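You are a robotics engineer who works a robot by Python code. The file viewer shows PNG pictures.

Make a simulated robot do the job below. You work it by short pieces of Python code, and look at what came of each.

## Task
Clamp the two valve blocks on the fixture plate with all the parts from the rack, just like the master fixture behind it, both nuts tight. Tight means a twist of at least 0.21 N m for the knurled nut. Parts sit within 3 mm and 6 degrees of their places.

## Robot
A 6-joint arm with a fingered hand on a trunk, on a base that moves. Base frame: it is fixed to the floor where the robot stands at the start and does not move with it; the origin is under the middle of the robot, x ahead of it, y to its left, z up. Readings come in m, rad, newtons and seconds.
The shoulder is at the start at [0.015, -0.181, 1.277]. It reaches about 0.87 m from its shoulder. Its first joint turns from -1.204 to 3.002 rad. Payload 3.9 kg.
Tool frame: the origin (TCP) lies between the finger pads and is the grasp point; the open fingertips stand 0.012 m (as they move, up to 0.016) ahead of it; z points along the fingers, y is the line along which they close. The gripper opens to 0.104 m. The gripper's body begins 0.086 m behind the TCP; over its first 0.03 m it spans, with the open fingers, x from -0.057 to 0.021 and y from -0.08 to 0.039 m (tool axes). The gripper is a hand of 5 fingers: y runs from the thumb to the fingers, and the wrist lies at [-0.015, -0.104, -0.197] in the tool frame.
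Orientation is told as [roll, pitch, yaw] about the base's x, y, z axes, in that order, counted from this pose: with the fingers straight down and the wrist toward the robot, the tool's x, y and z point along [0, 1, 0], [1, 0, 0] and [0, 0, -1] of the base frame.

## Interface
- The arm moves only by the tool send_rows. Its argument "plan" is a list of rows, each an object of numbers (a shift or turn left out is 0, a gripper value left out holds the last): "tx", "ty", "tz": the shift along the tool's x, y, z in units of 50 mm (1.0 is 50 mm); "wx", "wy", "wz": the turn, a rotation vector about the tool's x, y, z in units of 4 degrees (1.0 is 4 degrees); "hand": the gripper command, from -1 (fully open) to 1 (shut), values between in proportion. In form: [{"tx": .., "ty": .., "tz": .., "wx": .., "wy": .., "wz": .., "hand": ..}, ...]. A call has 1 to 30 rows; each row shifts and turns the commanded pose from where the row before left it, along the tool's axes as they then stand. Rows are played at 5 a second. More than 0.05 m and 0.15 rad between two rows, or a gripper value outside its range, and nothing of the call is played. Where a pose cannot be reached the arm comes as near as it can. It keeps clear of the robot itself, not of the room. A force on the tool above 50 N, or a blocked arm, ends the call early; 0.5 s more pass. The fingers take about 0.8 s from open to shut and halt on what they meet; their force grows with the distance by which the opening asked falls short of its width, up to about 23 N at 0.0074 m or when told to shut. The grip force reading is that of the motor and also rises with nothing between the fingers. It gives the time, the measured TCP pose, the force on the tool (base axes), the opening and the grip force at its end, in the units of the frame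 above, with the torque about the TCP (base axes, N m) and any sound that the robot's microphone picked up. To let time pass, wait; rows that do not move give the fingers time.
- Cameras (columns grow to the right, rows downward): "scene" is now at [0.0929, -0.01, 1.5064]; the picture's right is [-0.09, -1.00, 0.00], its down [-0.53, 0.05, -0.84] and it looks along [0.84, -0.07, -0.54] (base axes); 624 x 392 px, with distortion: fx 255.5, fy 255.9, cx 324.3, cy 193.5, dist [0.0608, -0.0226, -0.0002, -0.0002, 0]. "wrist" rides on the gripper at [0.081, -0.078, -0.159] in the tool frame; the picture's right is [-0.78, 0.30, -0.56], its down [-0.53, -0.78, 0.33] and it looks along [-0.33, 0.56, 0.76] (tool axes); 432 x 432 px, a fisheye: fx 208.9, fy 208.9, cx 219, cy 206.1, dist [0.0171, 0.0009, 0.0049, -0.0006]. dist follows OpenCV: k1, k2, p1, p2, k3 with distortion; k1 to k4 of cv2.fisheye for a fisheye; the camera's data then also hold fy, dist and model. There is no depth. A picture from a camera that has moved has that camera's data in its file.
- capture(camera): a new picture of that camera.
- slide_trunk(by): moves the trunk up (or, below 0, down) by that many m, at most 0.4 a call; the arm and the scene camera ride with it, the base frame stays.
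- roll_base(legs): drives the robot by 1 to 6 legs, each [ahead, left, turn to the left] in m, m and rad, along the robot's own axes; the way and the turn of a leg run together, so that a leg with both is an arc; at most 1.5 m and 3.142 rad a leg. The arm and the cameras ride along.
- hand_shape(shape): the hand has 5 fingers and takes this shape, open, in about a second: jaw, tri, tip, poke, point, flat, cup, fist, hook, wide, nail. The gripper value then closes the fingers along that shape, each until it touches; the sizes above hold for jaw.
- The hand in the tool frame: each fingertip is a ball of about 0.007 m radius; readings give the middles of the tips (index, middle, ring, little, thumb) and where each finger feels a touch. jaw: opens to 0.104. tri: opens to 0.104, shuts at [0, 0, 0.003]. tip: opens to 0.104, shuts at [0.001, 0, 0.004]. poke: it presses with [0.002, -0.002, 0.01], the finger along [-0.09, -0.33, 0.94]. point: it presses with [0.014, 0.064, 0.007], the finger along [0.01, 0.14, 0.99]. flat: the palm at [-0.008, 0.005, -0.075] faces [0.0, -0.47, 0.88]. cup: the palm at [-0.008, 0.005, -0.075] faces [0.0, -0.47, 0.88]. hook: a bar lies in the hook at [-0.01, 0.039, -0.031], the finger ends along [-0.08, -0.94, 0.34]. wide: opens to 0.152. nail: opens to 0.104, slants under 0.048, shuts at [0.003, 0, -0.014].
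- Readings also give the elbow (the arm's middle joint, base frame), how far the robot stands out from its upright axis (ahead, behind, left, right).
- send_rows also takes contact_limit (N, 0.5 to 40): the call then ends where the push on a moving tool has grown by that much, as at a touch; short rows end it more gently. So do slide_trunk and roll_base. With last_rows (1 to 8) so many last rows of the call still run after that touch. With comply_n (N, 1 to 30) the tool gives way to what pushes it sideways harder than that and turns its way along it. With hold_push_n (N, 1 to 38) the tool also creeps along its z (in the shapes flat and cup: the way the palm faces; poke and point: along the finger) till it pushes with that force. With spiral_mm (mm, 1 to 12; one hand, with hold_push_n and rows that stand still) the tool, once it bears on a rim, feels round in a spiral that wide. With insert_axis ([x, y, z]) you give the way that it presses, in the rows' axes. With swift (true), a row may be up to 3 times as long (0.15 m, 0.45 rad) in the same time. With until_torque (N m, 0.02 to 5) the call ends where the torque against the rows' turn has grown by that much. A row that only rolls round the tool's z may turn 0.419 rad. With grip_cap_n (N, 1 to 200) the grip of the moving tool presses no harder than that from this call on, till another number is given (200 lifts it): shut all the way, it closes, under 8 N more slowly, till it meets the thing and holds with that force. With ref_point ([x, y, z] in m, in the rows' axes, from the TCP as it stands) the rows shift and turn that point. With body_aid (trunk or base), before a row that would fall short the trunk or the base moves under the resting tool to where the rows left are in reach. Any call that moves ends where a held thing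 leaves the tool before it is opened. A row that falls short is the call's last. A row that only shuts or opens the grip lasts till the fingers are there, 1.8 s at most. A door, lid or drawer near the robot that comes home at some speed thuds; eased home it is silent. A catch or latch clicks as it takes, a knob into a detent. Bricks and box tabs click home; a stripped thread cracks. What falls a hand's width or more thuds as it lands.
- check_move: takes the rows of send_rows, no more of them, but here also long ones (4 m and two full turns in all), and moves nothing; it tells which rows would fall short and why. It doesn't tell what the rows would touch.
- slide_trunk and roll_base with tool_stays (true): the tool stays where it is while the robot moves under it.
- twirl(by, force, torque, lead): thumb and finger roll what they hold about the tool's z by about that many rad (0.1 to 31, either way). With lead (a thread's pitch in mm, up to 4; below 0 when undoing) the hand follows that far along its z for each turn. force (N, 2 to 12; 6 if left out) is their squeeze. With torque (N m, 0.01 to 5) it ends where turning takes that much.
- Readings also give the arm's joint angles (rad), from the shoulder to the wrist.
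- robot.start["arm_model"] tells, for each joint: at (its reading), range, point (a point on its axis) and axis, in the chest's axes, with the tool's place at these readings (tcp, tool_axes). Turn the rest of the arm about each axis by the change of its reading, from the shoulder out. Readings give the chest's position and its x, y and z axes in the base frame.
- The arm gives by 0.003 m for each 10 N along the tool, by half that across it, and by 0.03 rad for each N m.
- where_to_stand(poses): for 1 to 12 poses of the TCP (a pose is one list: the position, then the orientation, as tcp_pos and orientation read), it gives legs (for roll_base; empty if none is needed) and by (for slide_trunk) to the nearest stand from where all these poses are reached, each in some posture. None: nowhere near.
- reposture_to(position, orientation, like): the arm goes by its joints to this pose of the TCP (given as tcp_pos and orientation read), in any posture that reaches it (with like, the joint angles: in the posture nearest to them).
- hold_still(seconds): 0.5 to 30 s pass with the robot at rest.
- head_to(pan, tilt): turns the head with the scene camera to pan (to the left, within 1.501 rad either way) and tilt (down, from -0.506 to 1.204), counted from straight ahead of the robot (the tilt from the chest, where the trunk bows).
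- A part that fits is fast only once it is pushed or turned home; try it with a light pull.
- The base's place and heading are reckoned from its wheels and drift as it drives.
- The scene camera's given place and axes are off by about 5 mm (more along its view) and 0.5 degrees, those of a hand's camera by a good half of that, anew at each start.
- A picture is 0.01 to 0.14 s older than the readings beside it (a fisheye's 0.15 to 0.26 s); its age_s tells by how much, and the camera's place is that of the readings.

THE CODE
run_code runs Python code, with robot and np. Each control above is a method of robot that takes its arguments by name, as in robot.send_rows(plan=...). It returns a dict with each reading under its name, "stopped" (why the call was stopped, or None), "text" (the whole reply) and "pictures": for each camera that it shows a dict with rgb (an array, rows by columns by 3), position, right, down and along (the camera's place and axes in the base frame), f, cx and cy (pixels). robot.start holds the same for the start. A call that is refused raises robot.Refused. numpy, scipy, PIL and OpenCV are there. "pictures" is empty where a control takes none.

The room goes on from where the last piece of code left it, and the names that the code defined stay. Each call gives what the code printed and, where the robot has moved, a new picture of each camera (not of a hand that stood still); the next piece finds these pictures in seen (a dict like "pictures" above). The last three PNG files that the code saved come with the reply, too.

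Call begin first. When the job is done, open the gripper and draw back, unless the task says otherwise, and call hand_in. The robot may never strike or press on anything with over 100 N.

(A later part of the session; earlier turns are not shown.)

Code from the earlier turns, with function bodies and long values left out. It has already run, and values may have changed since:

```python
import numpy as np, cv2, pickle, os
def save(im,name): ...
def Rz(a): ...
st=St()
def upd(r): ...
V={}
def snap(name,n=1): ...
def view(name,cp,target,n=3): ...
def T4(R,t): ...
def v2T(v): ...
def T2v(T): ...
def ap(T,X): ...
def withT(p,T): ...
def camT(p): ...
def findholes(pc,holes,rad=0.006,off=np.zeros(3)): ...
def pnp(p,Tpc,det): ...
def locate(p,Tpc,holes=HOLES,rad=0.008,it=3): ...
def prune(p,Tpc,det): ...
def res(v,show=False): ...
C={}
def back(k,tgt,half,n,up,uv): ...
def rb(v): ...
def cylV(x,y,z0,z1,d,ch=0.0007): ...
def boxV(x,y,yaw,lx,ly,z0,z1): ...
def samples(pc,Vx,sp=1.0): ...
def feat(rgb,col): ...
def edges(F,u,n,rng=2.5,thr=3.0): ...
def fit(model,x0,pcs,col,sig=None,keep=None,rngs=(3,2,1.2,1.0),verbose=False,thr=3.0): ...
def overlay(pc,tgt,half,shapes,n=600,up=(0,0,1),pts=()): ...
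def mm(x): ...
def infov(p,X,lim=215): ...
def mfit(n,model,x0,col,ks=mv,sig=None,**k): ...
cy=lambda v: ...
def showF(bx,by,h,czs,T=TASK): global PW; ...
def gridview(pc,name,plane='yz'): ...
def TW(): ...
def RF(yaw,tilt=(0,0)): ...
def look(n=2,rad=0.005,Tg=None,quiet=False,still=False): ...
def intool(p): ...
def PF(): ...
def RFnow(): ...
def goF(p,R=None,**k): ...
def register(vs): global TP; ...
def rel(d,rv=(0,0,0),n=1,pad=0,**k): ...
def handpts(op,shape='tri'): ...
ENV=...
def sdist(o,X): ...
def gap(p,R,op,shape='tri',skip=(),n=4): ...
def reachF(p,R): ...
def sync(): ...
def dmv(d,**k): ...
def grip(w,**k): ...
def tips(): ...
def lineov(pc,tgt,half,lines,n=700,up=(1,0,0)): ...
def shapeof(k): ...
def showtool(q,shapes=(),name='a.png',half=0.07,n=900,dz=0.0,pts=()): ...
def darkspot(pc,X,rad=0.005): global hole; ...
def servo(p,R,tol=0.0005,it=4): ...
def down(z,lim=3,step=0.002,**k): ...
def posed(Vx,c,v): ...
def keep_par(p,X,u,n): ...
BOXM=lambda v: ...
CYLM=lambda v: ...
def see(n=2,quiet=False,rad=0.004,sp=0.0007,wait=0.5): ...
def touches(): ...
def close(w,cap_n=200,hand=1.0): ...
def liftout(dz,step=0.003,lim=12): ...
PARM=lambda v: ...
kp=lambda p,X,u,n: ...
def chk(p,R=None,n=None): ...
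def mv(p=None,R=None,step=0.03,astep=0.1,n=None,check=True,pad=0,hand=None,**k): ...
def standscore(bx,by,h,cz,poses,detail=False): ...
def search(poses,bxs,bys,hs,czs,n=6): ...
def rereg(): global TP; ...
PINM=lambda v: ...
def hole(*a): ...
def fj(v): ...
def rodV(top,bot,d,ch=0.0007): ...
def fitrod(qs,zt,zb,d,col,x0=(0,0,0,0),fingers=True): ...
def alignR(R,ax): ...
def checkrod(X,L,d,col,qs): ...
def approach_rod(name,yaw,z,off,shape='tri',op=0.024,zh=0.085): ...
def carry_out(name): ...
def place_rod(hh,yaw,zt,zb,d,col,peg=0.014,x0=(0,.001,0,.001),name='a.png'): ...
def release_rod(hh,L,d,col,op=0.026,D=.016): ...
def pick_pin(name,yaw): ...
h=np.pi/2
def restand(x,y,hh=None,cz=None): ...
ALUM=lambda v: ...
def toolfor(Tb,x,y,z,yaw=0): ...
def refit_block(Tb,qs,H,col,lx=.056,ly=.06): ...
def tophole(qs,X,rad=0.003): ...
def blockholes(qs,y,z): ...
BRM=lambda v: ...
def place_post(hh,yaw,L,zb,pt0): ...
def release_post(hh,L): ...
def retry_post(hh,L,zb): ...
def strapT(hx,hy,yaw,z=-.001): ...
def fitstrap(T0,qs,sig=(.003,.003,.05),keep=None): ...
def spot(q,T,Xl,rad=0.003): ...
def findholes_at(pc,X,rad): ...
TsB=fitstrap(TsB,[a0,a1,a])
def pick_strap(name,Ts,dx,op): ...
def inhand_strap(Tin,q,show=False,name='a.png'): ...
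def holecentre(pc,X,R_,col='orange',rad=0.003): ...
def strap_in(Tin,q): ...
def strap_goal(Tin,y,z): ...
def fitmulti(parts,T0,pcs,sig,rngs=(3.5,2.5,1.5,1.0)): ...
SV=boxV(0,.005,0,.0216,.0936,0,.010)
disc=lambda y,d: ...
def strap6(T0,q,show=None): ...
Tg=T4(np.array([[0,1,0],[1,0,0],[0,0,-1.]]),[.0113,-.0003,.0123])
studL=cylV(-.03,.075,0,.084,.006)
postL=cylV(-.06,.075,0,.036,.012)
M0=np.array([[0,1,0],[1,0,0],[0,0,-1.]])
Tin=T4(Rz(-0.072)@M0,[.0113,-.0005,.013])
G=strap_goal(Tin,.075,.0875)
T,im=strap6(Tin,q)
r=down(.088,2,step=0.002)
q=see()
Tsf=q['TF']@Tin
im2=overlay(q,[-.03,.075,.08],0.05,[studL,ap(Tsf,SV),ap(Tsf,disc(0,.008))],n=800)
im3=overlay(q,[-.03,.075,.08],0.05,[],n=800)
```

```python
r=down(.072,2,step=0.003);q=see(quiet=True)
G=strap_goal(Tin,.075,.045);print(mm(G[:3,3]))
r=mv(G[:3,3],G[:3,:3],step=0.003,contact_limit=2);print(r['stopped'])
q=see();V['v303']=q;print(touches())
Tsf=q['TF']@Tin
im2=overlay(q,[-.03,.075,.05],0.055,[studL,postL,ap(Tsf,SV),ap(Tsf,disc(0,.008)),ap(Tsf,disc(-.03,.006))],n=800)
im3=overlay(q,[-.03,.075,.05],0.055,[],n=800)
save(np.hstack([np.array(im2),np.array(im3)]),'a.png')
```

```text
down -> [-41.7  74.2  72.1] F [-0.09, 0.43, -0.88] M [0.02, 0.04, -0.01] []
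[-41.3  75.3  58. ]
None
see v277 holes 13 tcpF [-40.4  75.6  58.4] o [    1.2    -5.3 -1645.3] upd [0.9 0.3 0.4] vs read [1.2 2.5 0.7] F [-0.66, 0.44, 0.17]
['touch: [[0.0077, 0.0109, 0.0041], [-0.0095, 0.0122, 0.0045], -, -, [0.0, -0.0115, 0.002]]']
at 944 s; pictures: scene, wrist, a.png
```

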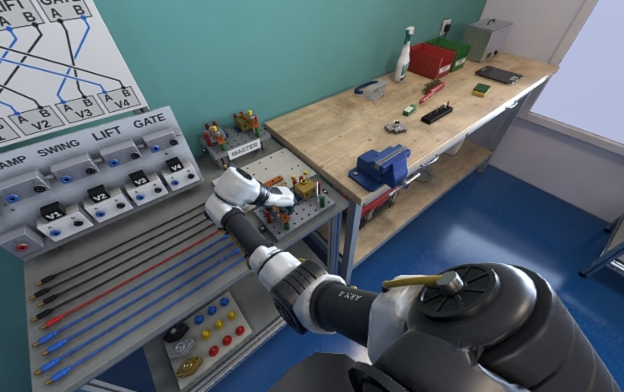

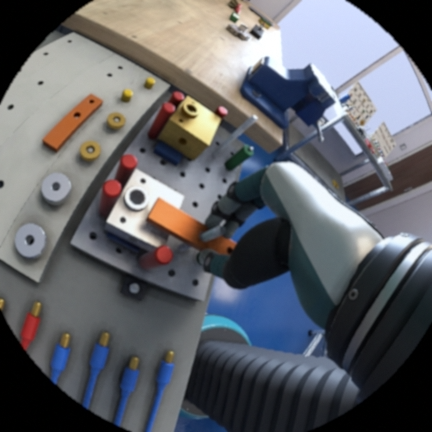

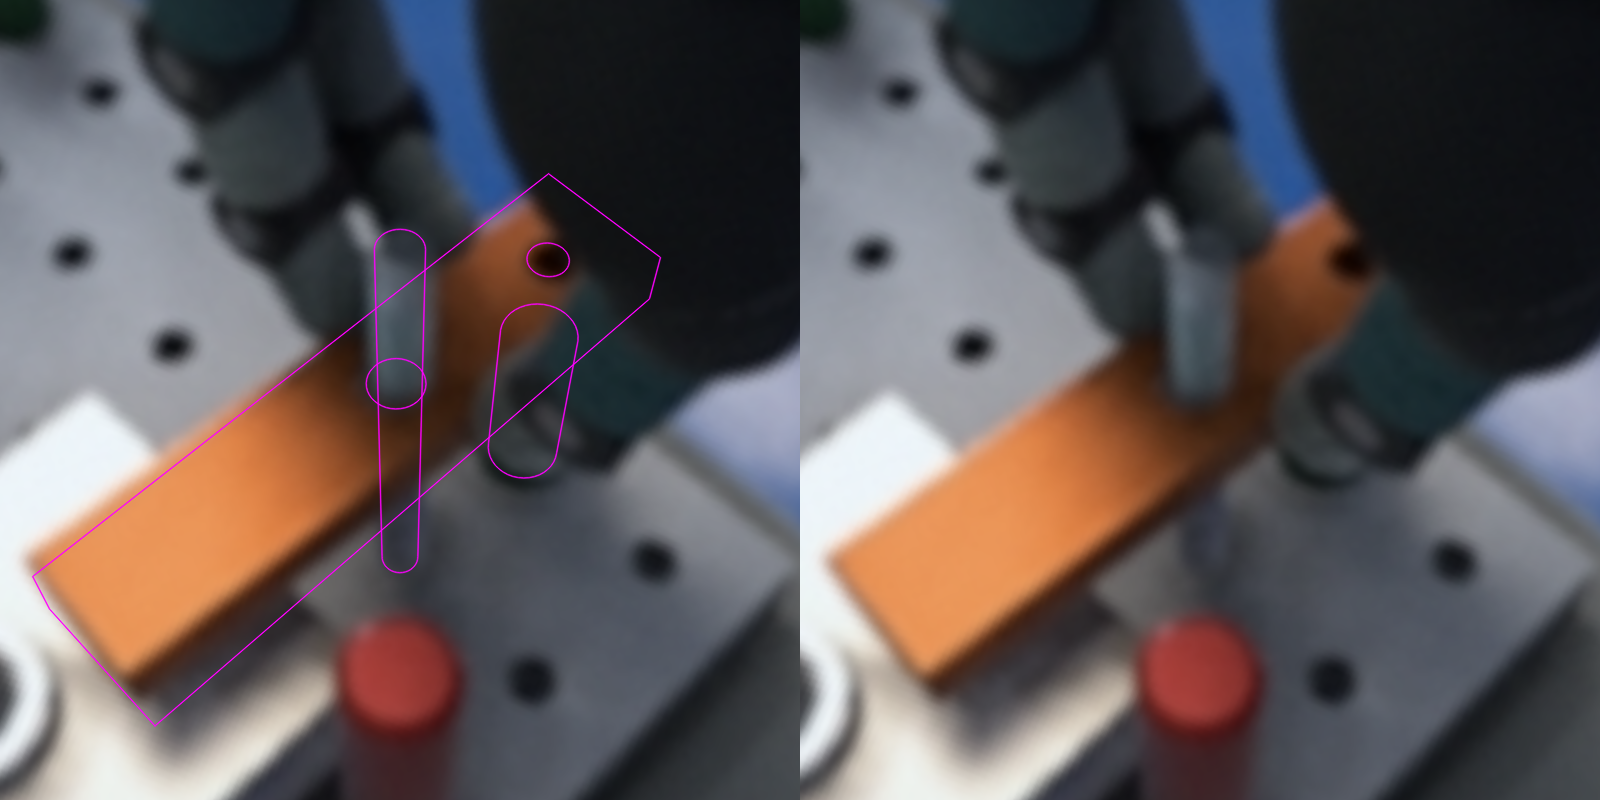

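```python
dmv([-0.0006,0,0])
r=down(.044,2.5,step=0.002);print(r['stopped'])
q=see();V['v304']=q;print(touches())
Tsf=q['TF']@Tin
Tgo=T4(Rz(-h),[-.03,.075,.036])
im2=overlay(q,[-.03,.075,.045],0.055,[studL,ap(Tgo,SV),ap(Tgo,disc(0,.008)),ap(Tgo,disc(-.03,.006))],n=800)
im3=overlay(q,[-.03,.075,.045],0.055,[],n=800)
save(np.hstack([np.array(im2),np.array(im3)]),'a.png')
```

```text
STOPPED: stopped in row 7: the force on the tool changed by as much as was aske at [-42.6  73.   49.9]
down -> [-42.6  73.1  49.9] F [-0.36, 1.78, 0.26] M [0.0, -0.02, 0.0] []
stopped in row 7: the force on the tool changed by as much as was asked; the commanded pose now lies on the row's line, as far along as the tool got
see v278 holes 14 tcpF [-41.9  75.1  49.2] o [    1.8    -7.8 -1644.4] upd [ 0.6  2.1 -0.6] vs read [ 0.7  2.  -0.6] F [-0.41, 1.73, -0.07]
['touch: [[0.0072, 0.011, 0.0028], [-0.01, 0.0112, 0.0042], -, -, [-0.0001, -0.011, 0.0028]]']
at 948 s; pictures: scene, wrist, a.png
```

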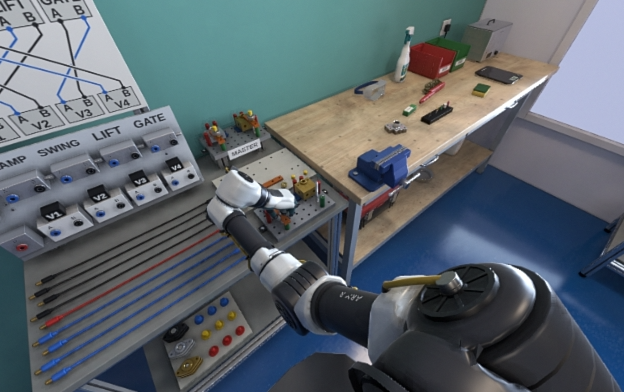

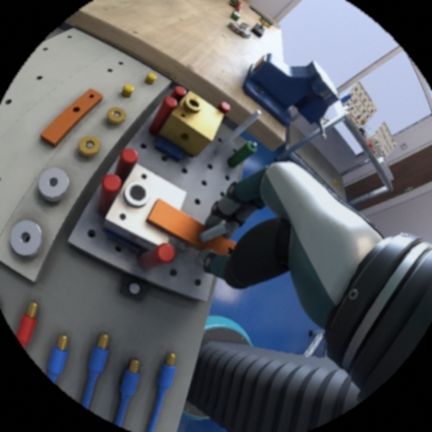

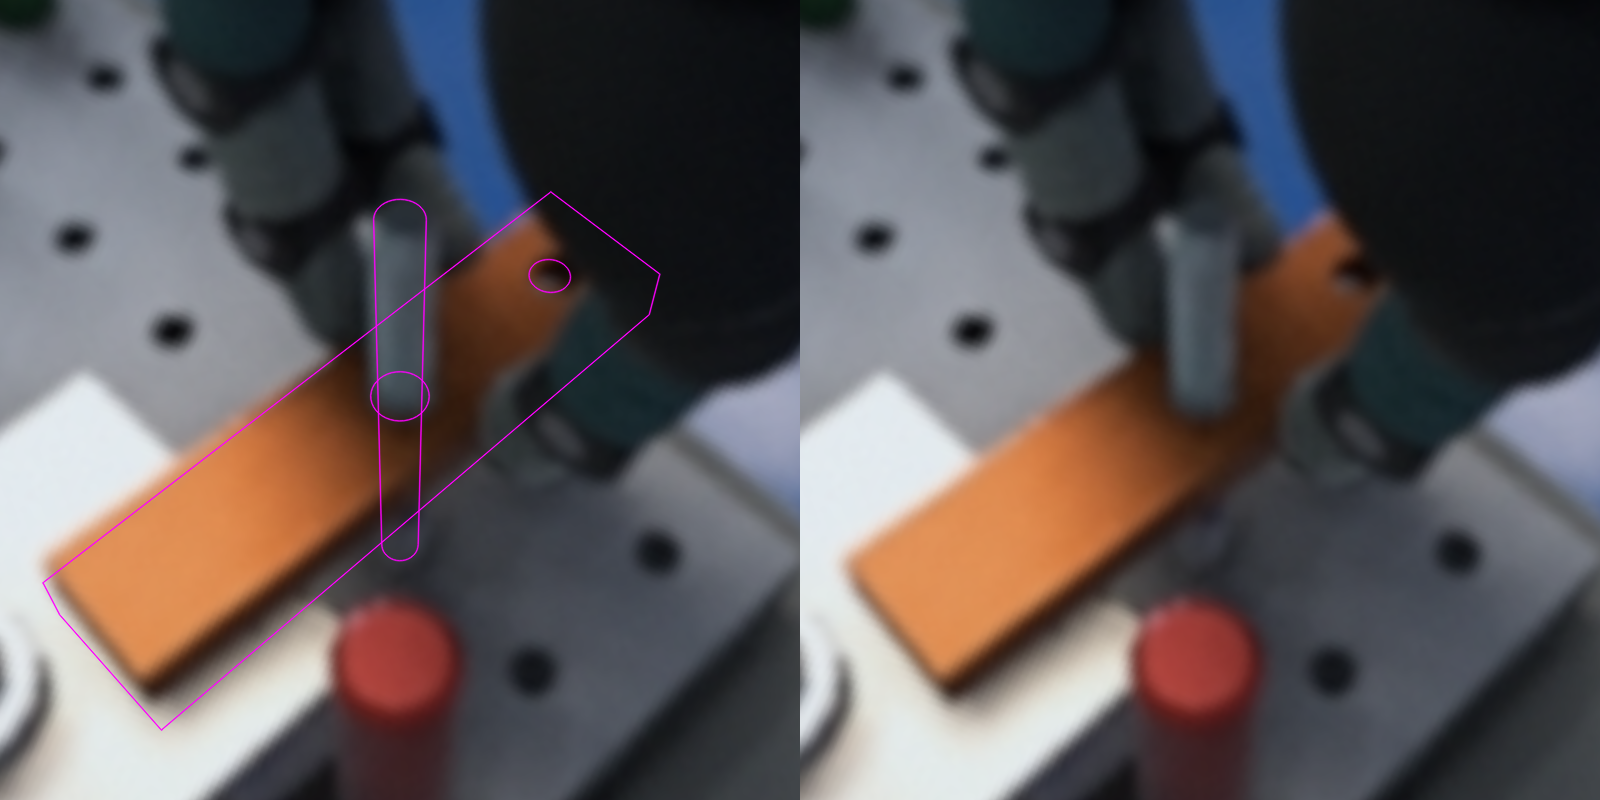

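```python
dmv([-0.0002,0.0008,0]);upd(robot.hold_still(seconds=0.5));print(st.r['mean force'])
r=down(.042,2.5,step=0.0015);print(r['stopped'])
q=see();V['v305']=q;print(touches())
im2=overlay(q,[-.03,.075,.045],0.055,[studL,ap(Tgo,SV),ap(Tgo,disc(0,.008)),ap(Tgo,disc(-.03,.006))],n=800)
im3=overlay(q,[-.03,.075,.045],0.055,[],n=800)
save(np.hstack([np.array(im2),np.array(im3)]),'a.png')
```

```text
[0.28, -0.4, -0.1]
STOPPED: stopped in row 3: the force on the tool changed by as much as was aske at [-43.4  74.9  49.8]
down -> [-43.7  75.   49.4] F [1.08, -0.59, 0.61] M [0.0, -0.05, -0.05] []
stopped in row 3: the force on the tool changed by as much as was asked; the commanded pose now lies on the row's line, as far along as the tool got
see v279 holes 13 tcpF [-42.6  76.6  48.9] o [    1.4    -8.2 -1644.8] upd [ 0.9  1.6 -0.8] vs read [ 1.1  1.6 -0.4] F [-0.2, -0.56, 0.06]
['touch: [[0.0072, 0.0118, 0.0033], [-0.0081, 0.0125, 0.0034], -, -, [0.0001, -0.0112, 0.0019]]']
at 952 s; pictures: scene, wrist, a.png
```

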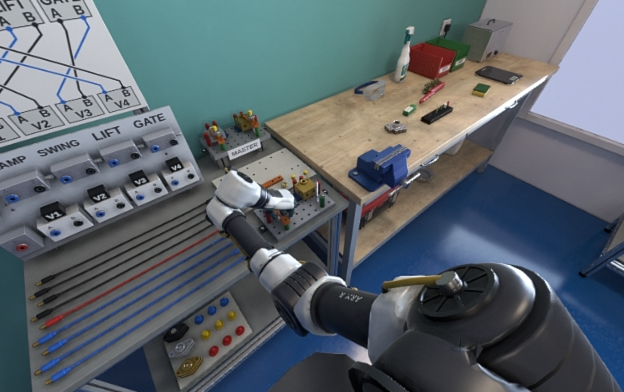

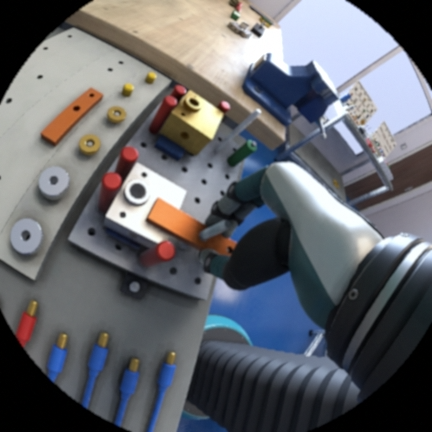

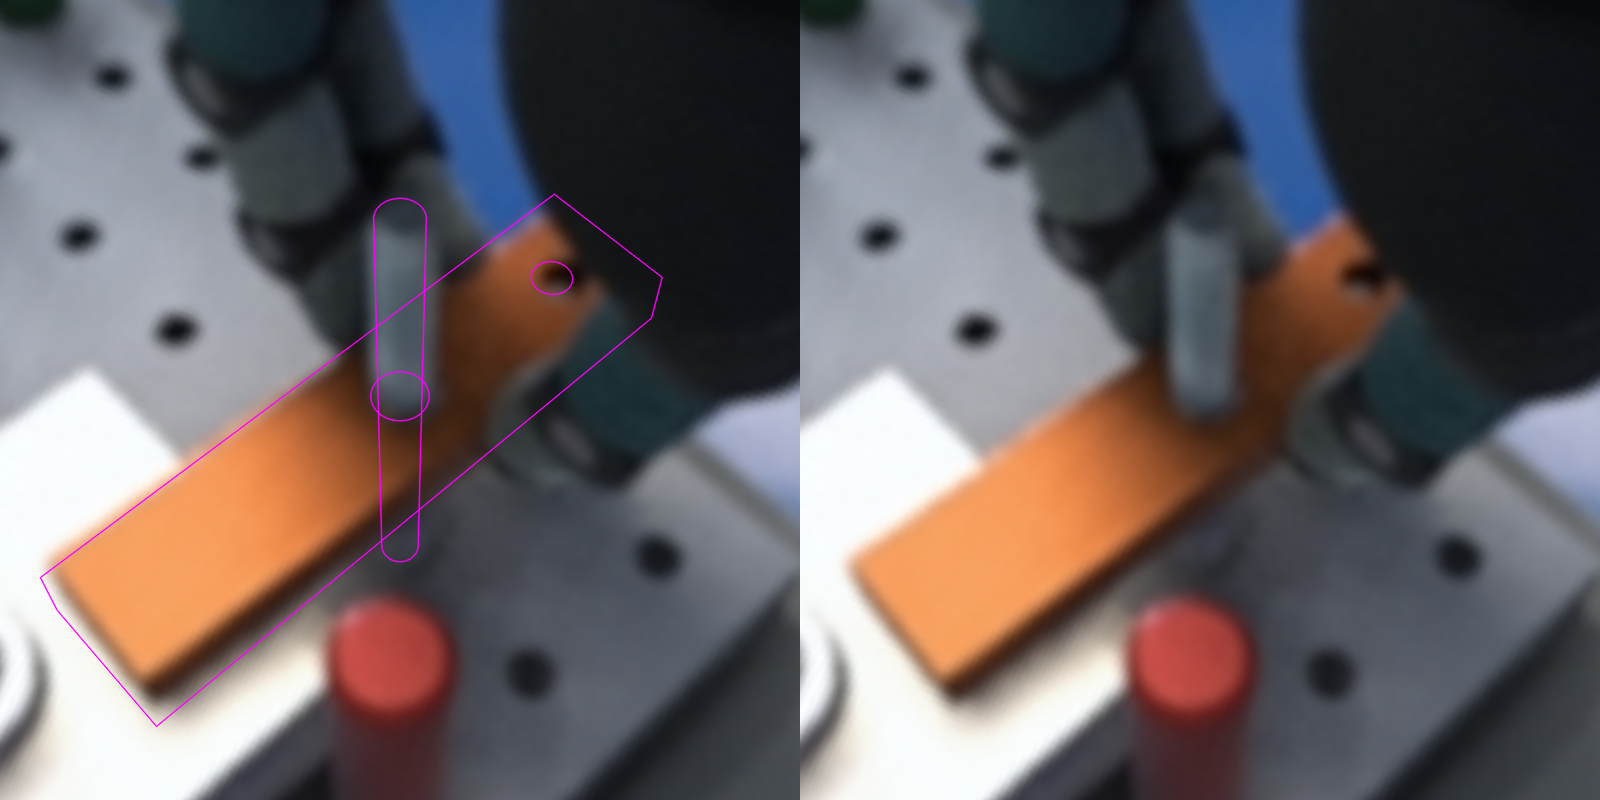

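```python
ims=[]
for k in ['m1','m2','m3','m4','m5','m6']:
    c=C[k];print(k,mm(c['position']))
    ims.append(np.array(overlay(c,[-.03,.075,.05],0.065,[ap(Tgo,SV)],n=620)))
save(np.vstack([np.hstack(ims[:3]),np.hstack(ims[3:])]),'a.png')
ims=[]
for k in ['m1','m2','m3','m4','m5','m6']:
    c=C[k]
    ims.append(np.array(overlay(c,[-.03,-.075,.06],0.065,[],n=620)))
save(np.vstack([np.hstack(ims[:3]),np.hstack(ims[3:])]),'b.png')
```

```text
m1 [-312.6  -38.2  259.1]
m2 [-207.9   23.9  270.4]
m3 [-98.9   0.4 285.3]
m4 [-124.6  -78.6  224.3]
m5 [-182.3   -3.2  137.8]
m6 [-146.9 -210.4  195.3]
at 952 s; pictures: a.png, b.png
```

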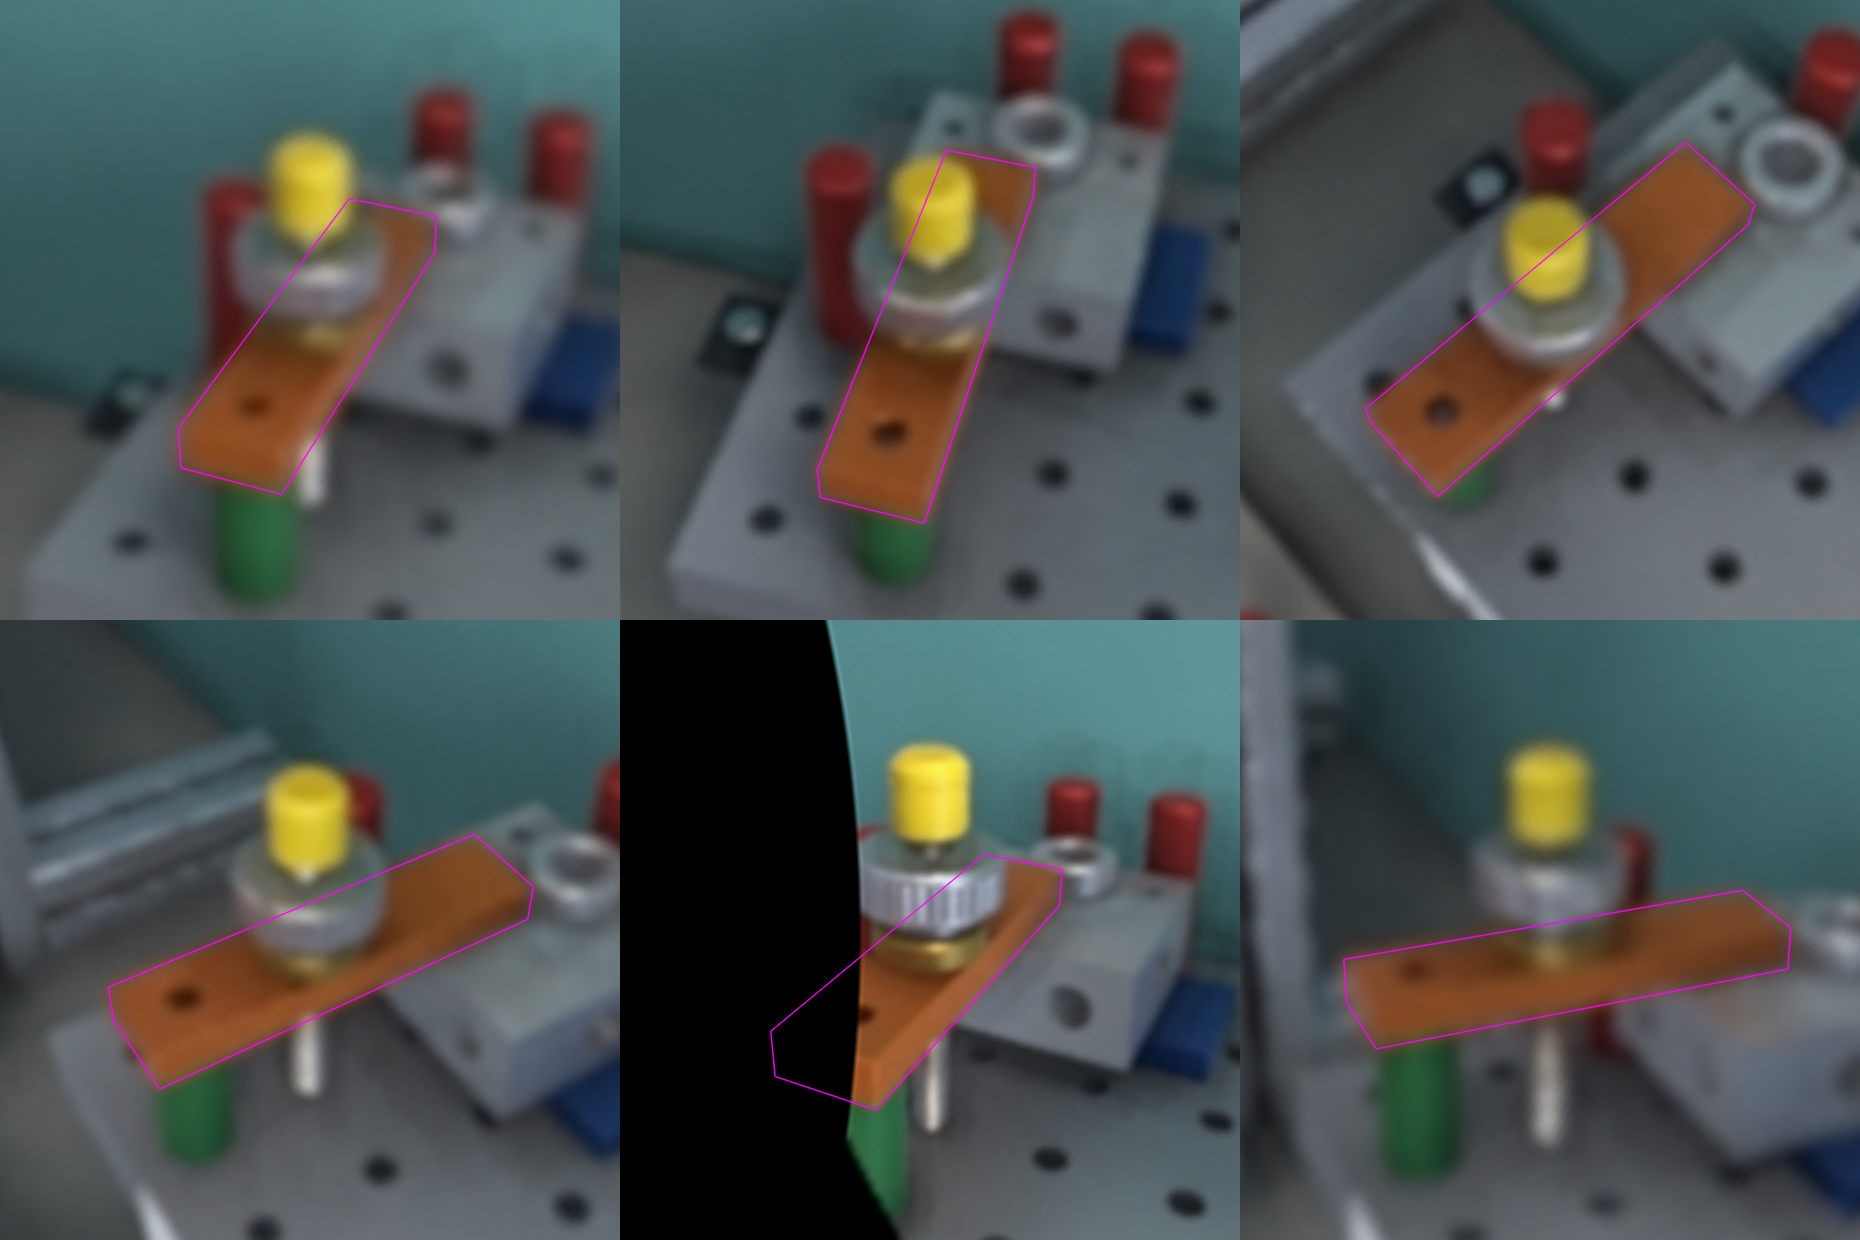

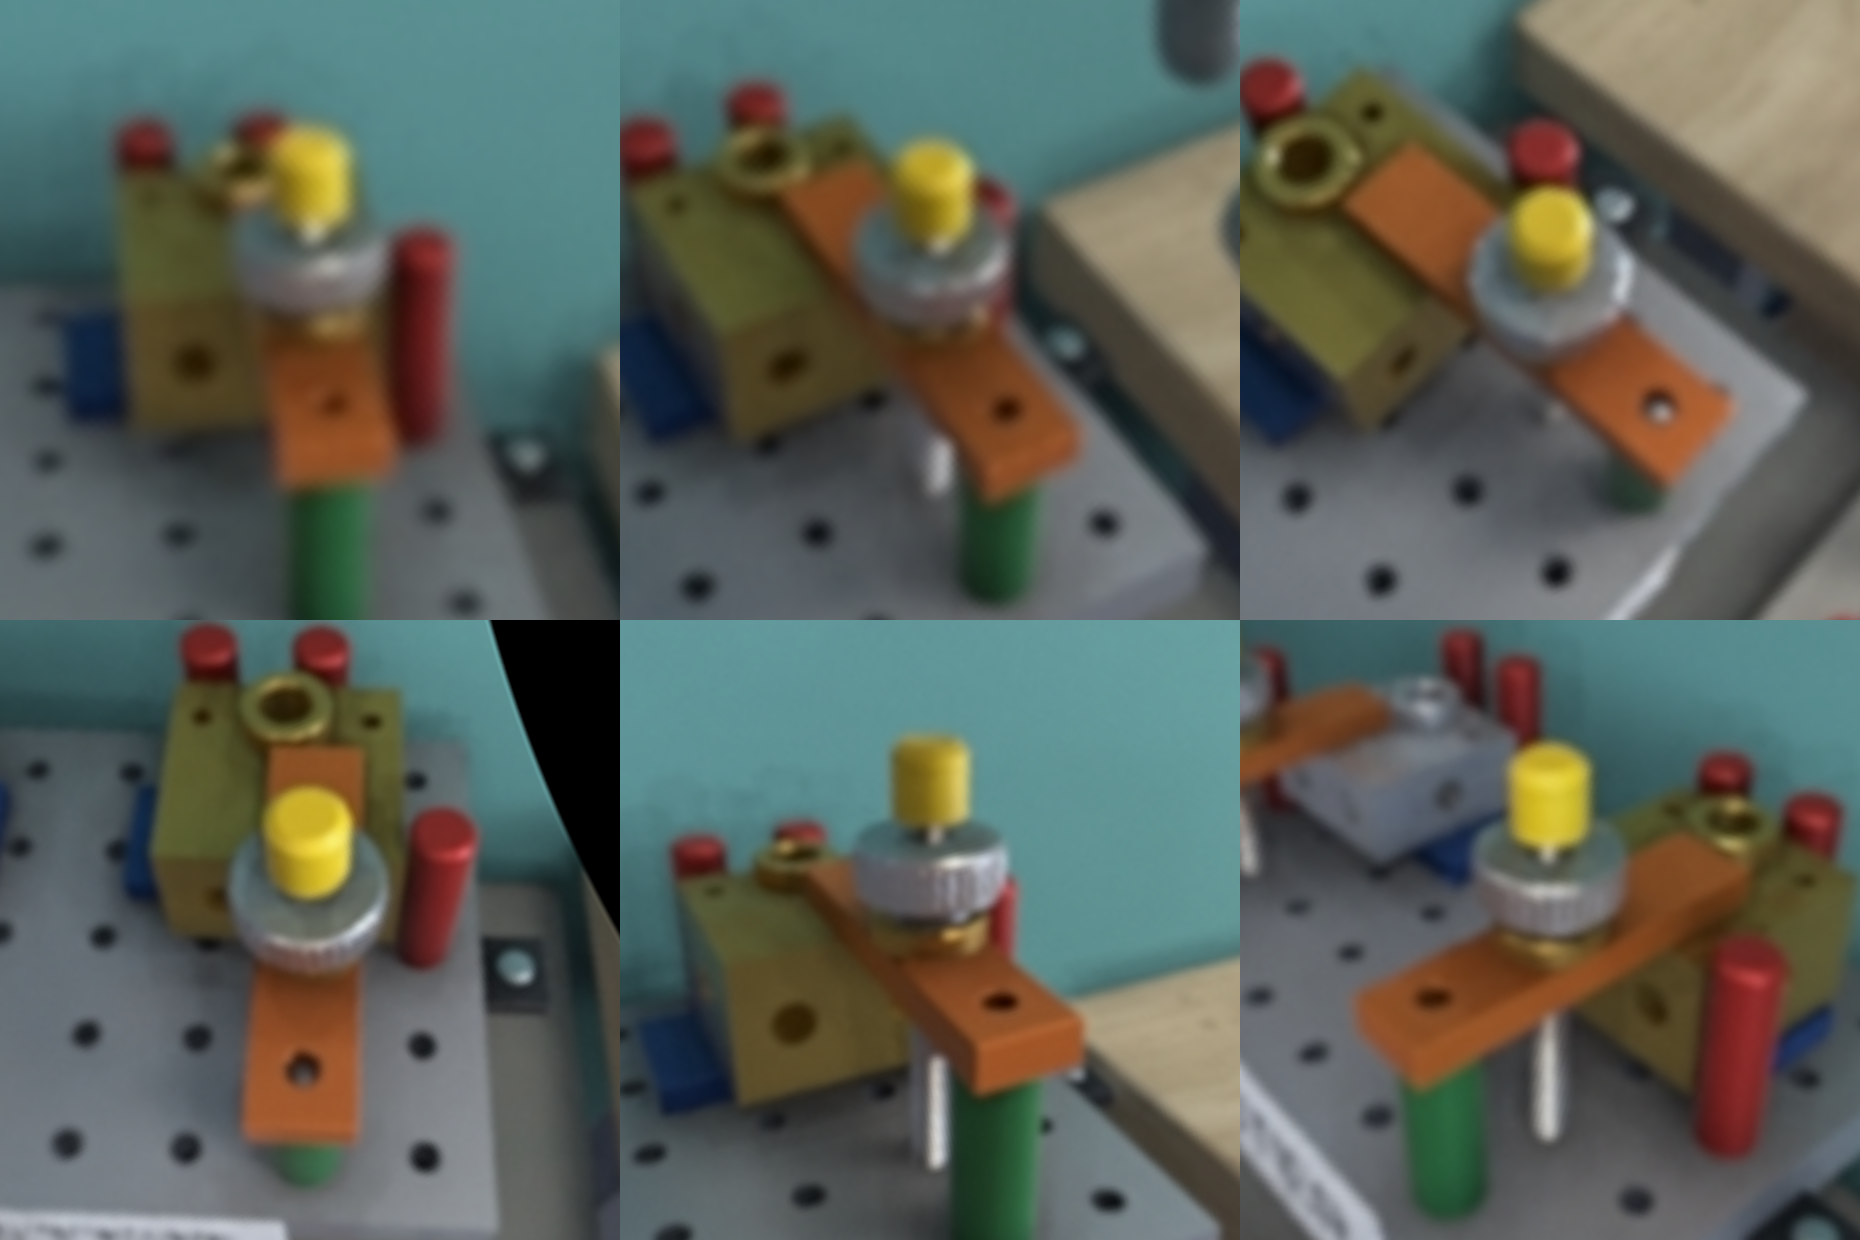

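```python
ims=[]
for k in ['v268','v300','v302','v305']:
    pc=intool(V[k])
    ims.append(np.array(overlay(pc,[0.018,0,.005],0.052,[ap(Tg,SV),ap(Tg,disc(0,.008))],n=800,up=(0,0,-1))))
save(np.vstack([np.hstack(ims[:2]),np.hstack(ims[2:])]),'a.png')
```

```text
at 952 s; pictures: a.png
```

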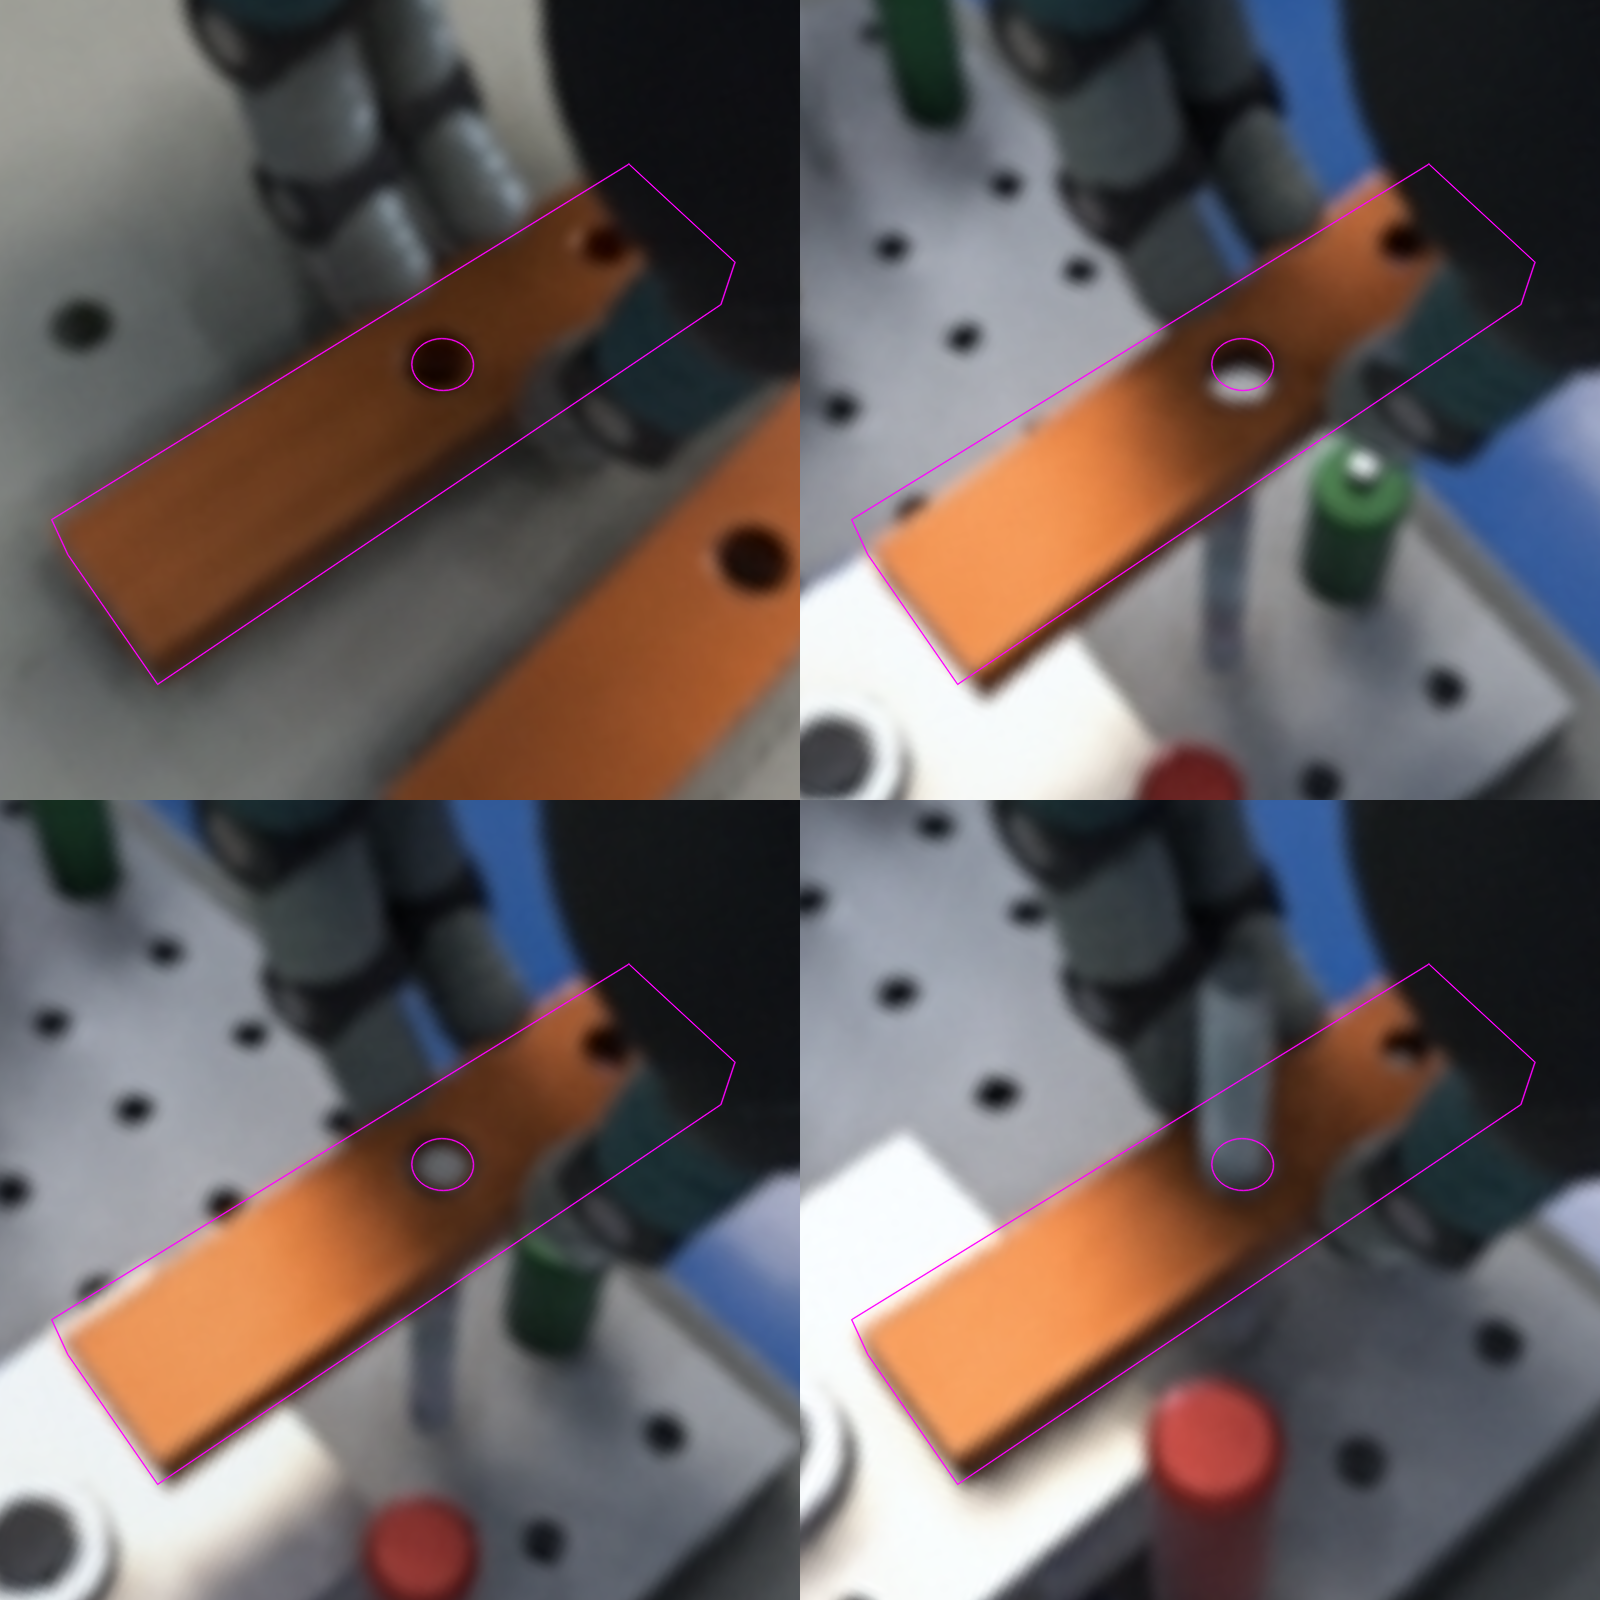

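```python
dmv([0.0005,-0.0004,0])
r=down(.045,4,step=0.001);q=see();print(touches())
grip(0.036);q=see();print(touches(),st.r['mean force'])
dmv([0,0,0.02]);q=see();V['v306']=q
im2=overlay(q,[-.03,.075,.045],0.06,[studL,ap(Tgo,SV),ap(Tgo,disc(0,.008)),ap(Tgo,disc(-.03,.006))],n=800)
im3=overlay(q,[-.03,.075,.045],0.06,[],n=800)
save(np.hstack([np.array(im2),np.array(im3)]),'a.png')
```

```text
STOPPED: stopped in row 4: the force on the tool changed by as much as was aske at [-42.2  74.1  49.4]
down -> [-42.4  74.3  49.2] F [0.33, 0.23, 0.67] M [-0.03, 0.01, 0.01] []
see v280 holes 13 tcpF [-41.4  75.6  48.8] o [    2.1    -8.5 -1644. ] upd [ 0.8  1.5 -0.5] vs read [ 1.1  1.3 -0.2] F [0.04, 0.15, 0.85]
['touch: [[0.0081, 0.0109, 0.0028], [-0.0082, 0.0127, 0.0025], -, -, [0.0018, -0.0119, 0.0028]]']
see v281 holes 11 tcpF [-41.3  75.6  48.7] o [    2.3    -7.7 -1644.9] upd [ 0.1  0.  -0.2] vs read [ 1.2  1.2 -0.3] F [0.09, 0.05, -0.27]
[] [0.09, 0.05, -0.27]
see v282 holes 14 tcpF [-42.2  75.2  68.6] o [    2.2    -7.4 -1644.8] upd [-0.9 -0.4 -0. ] vs read [1.3 2.7 0.5] F [0.21, 0.16, -0.12]
at 958 s; pictures: scene, wrist, a.png
```

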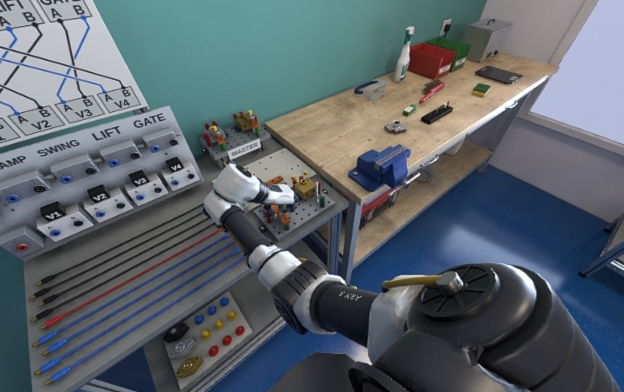

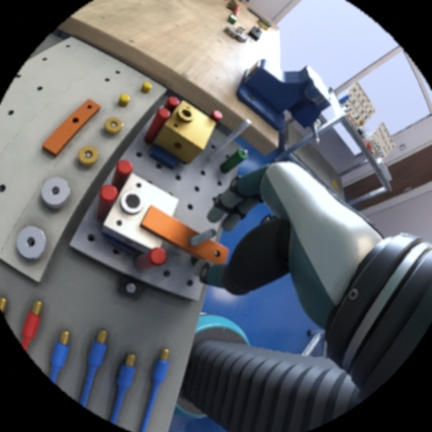

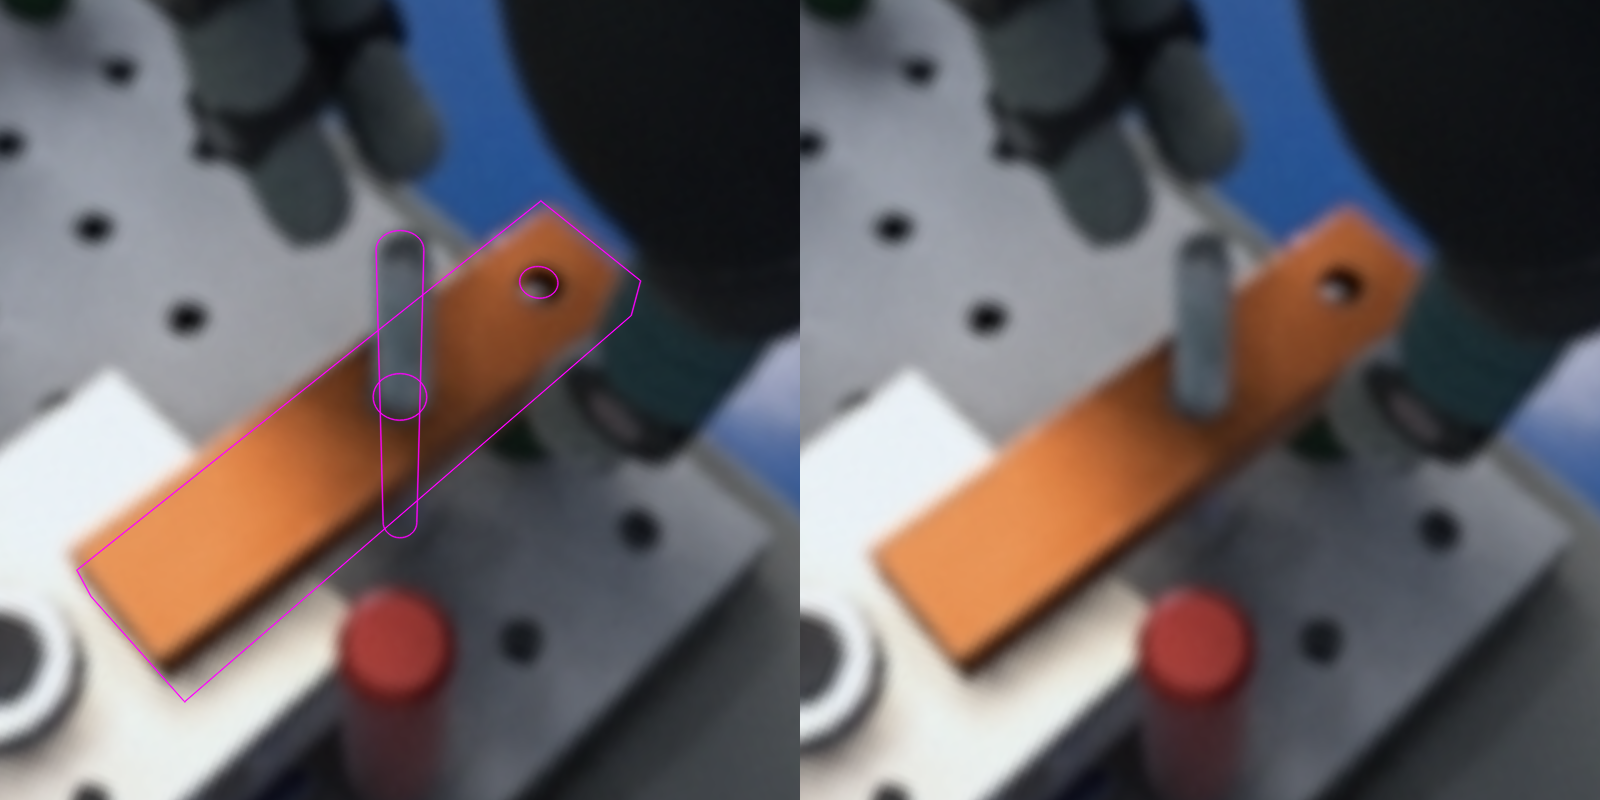

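```python
mv([-.042,.075,.12],-h,step=0.012);q=see();V['v307']=q
TA=fitstrap(Tgo,[V['v306'],q]);print(mm(TA[:3,3]))
blockholes([V['v306'],q],.0665,.036)
print({k:v for k,v in ENV.items()})
mv([0,.05,.155],-1.2);mv([.08,0,.155],-0.4);see()
restand(0.63,0.3,0.05);q=see()
```

```text
see v283 holes 17 tcpF [-42.2  74.2 119.3] o [    1.6     1.9 -1570.5] upd [-0.2 -0.8 -0.7] vs read [ 1.3  2.  -0.6] F [-0.17, -0.42, 0.06]
strap change [  0.6  -0.7 -45.2] 203 0.24
[-30.7  74.4  36. ]
holes L [[39.8, 87.9], [40.0, 88.1]] R [[40.0, 43.9], [40.2, 43.9]] mid [40. 66.] yaw deg 0.3
{'rack': ('b', 0.2025, 0, 0, 0.235, 0.34, -0.03, 0), 'plate': ('b', 0, 0, 0, 0.154, 0.244, -0.03, 0), 'table': ('b', 0.22, 0.3, 0, 0.7, 0.95, -0.1, -0.02), 'bench': ('b', 0.2, -0.803, 0, 0.75, 1.24, -0.1, 0.028), 'mplate': ('b', 0.42, 0, 0, 0.156, 0.246, -0.03, 0.076), 'mL': ('b', 0.42, 0.075, 0, 0.145, 0.024, 0.07, 0.123), 'mR': ('b', 0.42, -0.075, 0, 0.145, 0.024, 0.07, 0.135), 'mLn': ('c', 0.39, 0.075, 0.032, 0.1, 0.165), 'mRn': ('c', 0.39, -0.075, 0.032, 0.1, 0.177), 'mback': ('b', 0.46, 0, 0, 0.08, 0.23, 0.07, 0.135), 'panel': ('b', 0.4, 0.5, 0, 0.135, 0.62, -0.03, 0.7), 'valves': ('b', 0.315, 0.5, 0, 0.05, 0.6, 0.02, 0.27), 'vise': ('b', -0.09, -0.36, 0, 0.3, 0.22, -0.1, 0.125), 'studL': ('c', -0.03, 0.075, 0.006, 0, 0.084), 'studR': ('c', -0.03, -0.075, 0.006, 0, 0.096), 'sB': ('b', 0.1553, 0, 0, 0.022, 0.094, 0, 0.01), 'w0': ('c', 0.11, 0.028, 0.024, 0, 0.012), 'w1': ('c', 0.11, -0.028, 0.024, 0, 0.012), 'nut0': ('c', 0.11, 0.14, 0.031, 0, 0.016), 'nut1': ('c', 0.1157, 0.084, 0.031, 0, 0.016), 'cap0': ('c', 0.1257, -0.0805, 0.016, 0, 0.015), 'cap1': ('c', 0.1163, -0.1335, 0.016, 0, 0.015), 'parA': ('b', 0.03, -0.06, 0, 0.036, 0.08, 0, 0.01), 'parB': ('b', 0.03, 0.06, 0, 0.036, 0.08, 0, 0.01), 'p46':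 ('c', np.float64(0.06), np.float64(-0.075), 0.016, 0, 0.056), 'p45': ('c', np.float64(0.06), np.float64(-0.045), 0.016, 0, 0.0563), 'p27': ('c', np.float64(0.0), np.float64(-0.105), 0.016, 0, 0.0563), 'p42': ('c', np.float64(0.06), np.float64(0.045), 0.016, 0, 0.0563), 'p41': ('c', np.float64(0.06), np.float64(0.075), 0.016, 0, 0.0563), 'p20': ('c', np.float64(0.0), np.float64(0.105), 0.016, 0, 0.0563), 'aluP': ('b', 0.0235, 0.0665, 0, 0.056, 0.06, 0.01, 0.036), 'aluPb': ('c', 0.039, 0.0665, 0.024, 0.01, 0.042), 'brP': ('b', 0.0235, -0.0665, 0, 0.056, 0.06, 0.01, 0.048), 'brPb': ('c', 0.039, -0.0665, 0.024, 0.01, 0.054), 'p01': ('c', np.float64(-0.06), np.float64(0.075), 0.018, 0, 0.039999999999999994), 'p06': ('c', np.float64(-0.06), np.float64(-0.075), 0.018, 0, 0.052000000000000005)}
see v284 holes 30 tcpF [ 80.1   0.9 155.3] o [   0.7   -0.5 -397.1] upd [0.1 0.9 0.3] vs read [ 0.6 -0.  -0.4] F [-0.35, 0.19, -0.07]
base [0.6315, 0.3051, 0.054] None
look v285 pnp 17 0.06 tcpF [ 80.    0.6 154.9] o [   1.7    3.7 -400.5] pnp-read [ 2.2 -0.5 -0.5] [ 2.6 -1.1 -0.6]
see v286 holes 29 tcpF [ 79.9   0.7 155. ] o [   1.8    2.8 -400.3] upd [-0.1  0.1  0.1] vs read [-0.1  0.1 -0.2] F [0.04, 0.18, -0.38]
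at 970 s; pictures: scene, wrist
```

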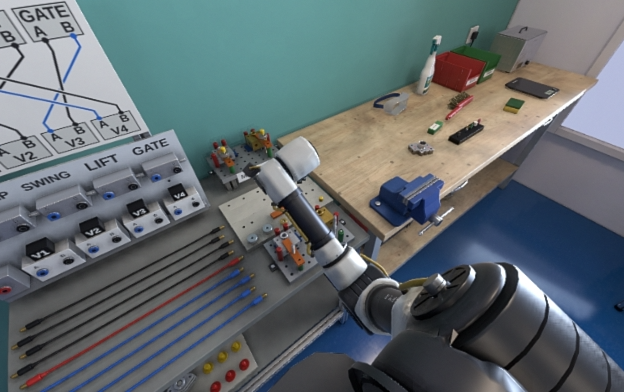

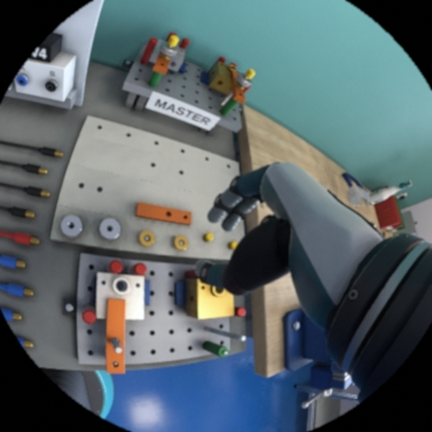

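```python
ENV['sAP']=('b',-.025,.075,0,.094,.022,.036,.046)
print(mm(TsB))
TsB=fitstrap(TsB,[q])
yw=np.arctan2(TsB[1,0],TsB[0,0])
for dx in [0.001,0,-.001]:
    p=ap(TsB,[dx,-.011,0]);p[2]=0.0115
    print(dx,[gap(p,RF(yw),op,'tri',skip=('sB','rack')) for op in (0.028,)])
p=ap(TsB,[0,-.011,0]);p[2]=0
mv([.135,0,.145],-0.1);mv(p+[0,0,.10],yw);q=see();TsB=fitstrap(TsB,[q])
mv(p+[0,0,.06],yw,step=0.012);q=see();TsB=fitstrap(TsB,[q]);grip(0.028)
showtool(q,[ap(TsB,SV)],half=0.08,dz=0.04)
```

```text
[[1000.     3.9    0.   154.9]
 [  -3.9 1000.     0.    -4.8]
 [   0.     0.  1000.    -1. ]
 [   0.     0.     0.  1000. ]]
strap change [-0.1 -1.   1.8] 78 0.14
0.001 [[(3.8, 'w1', 'thumb'), (20.0, 'table', 'thumb'), (27.8, 'w0', 'thumb'), (43.3, 'cap0', 'little')]]
0 [[(3.0, 'w1', 'thumb'), (20.0, 'table', 'thumb'), (27.5, 'w0', 'thumb'), (42.9, 'cap0', 'little')]]
-0.001 [[(2.2, 'w1', 'thumb'), (20.0, 'table', 'thumb'), (27.2, 'w0', 'thumb'), (42.4, 'cap0', 'little')]]
see v287 holes 23 tcpF [154.3 -19.   99. ] o [-2.1 -1.8  0.6] upd [-0.4 -2.2 -1. ] vs read [0.3 0.8 1. ] F [-0.05, 0.3, 0.3]
strap change [-0.   1.1 -4.3] 107 0.12
see v288 holes 17 tcpF [154.4 -15.2  61. ] o [-0.5  0.1 -7.6] upd [-0.4  1.7  1. ] vs read [1.1 0.3 0.5] F [-0.36, 0.0, 0.14]
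strap change [-0.1 -0.2  0.9] 114 0.11
at 976 s; pictures: scene, wrist, a.png
```

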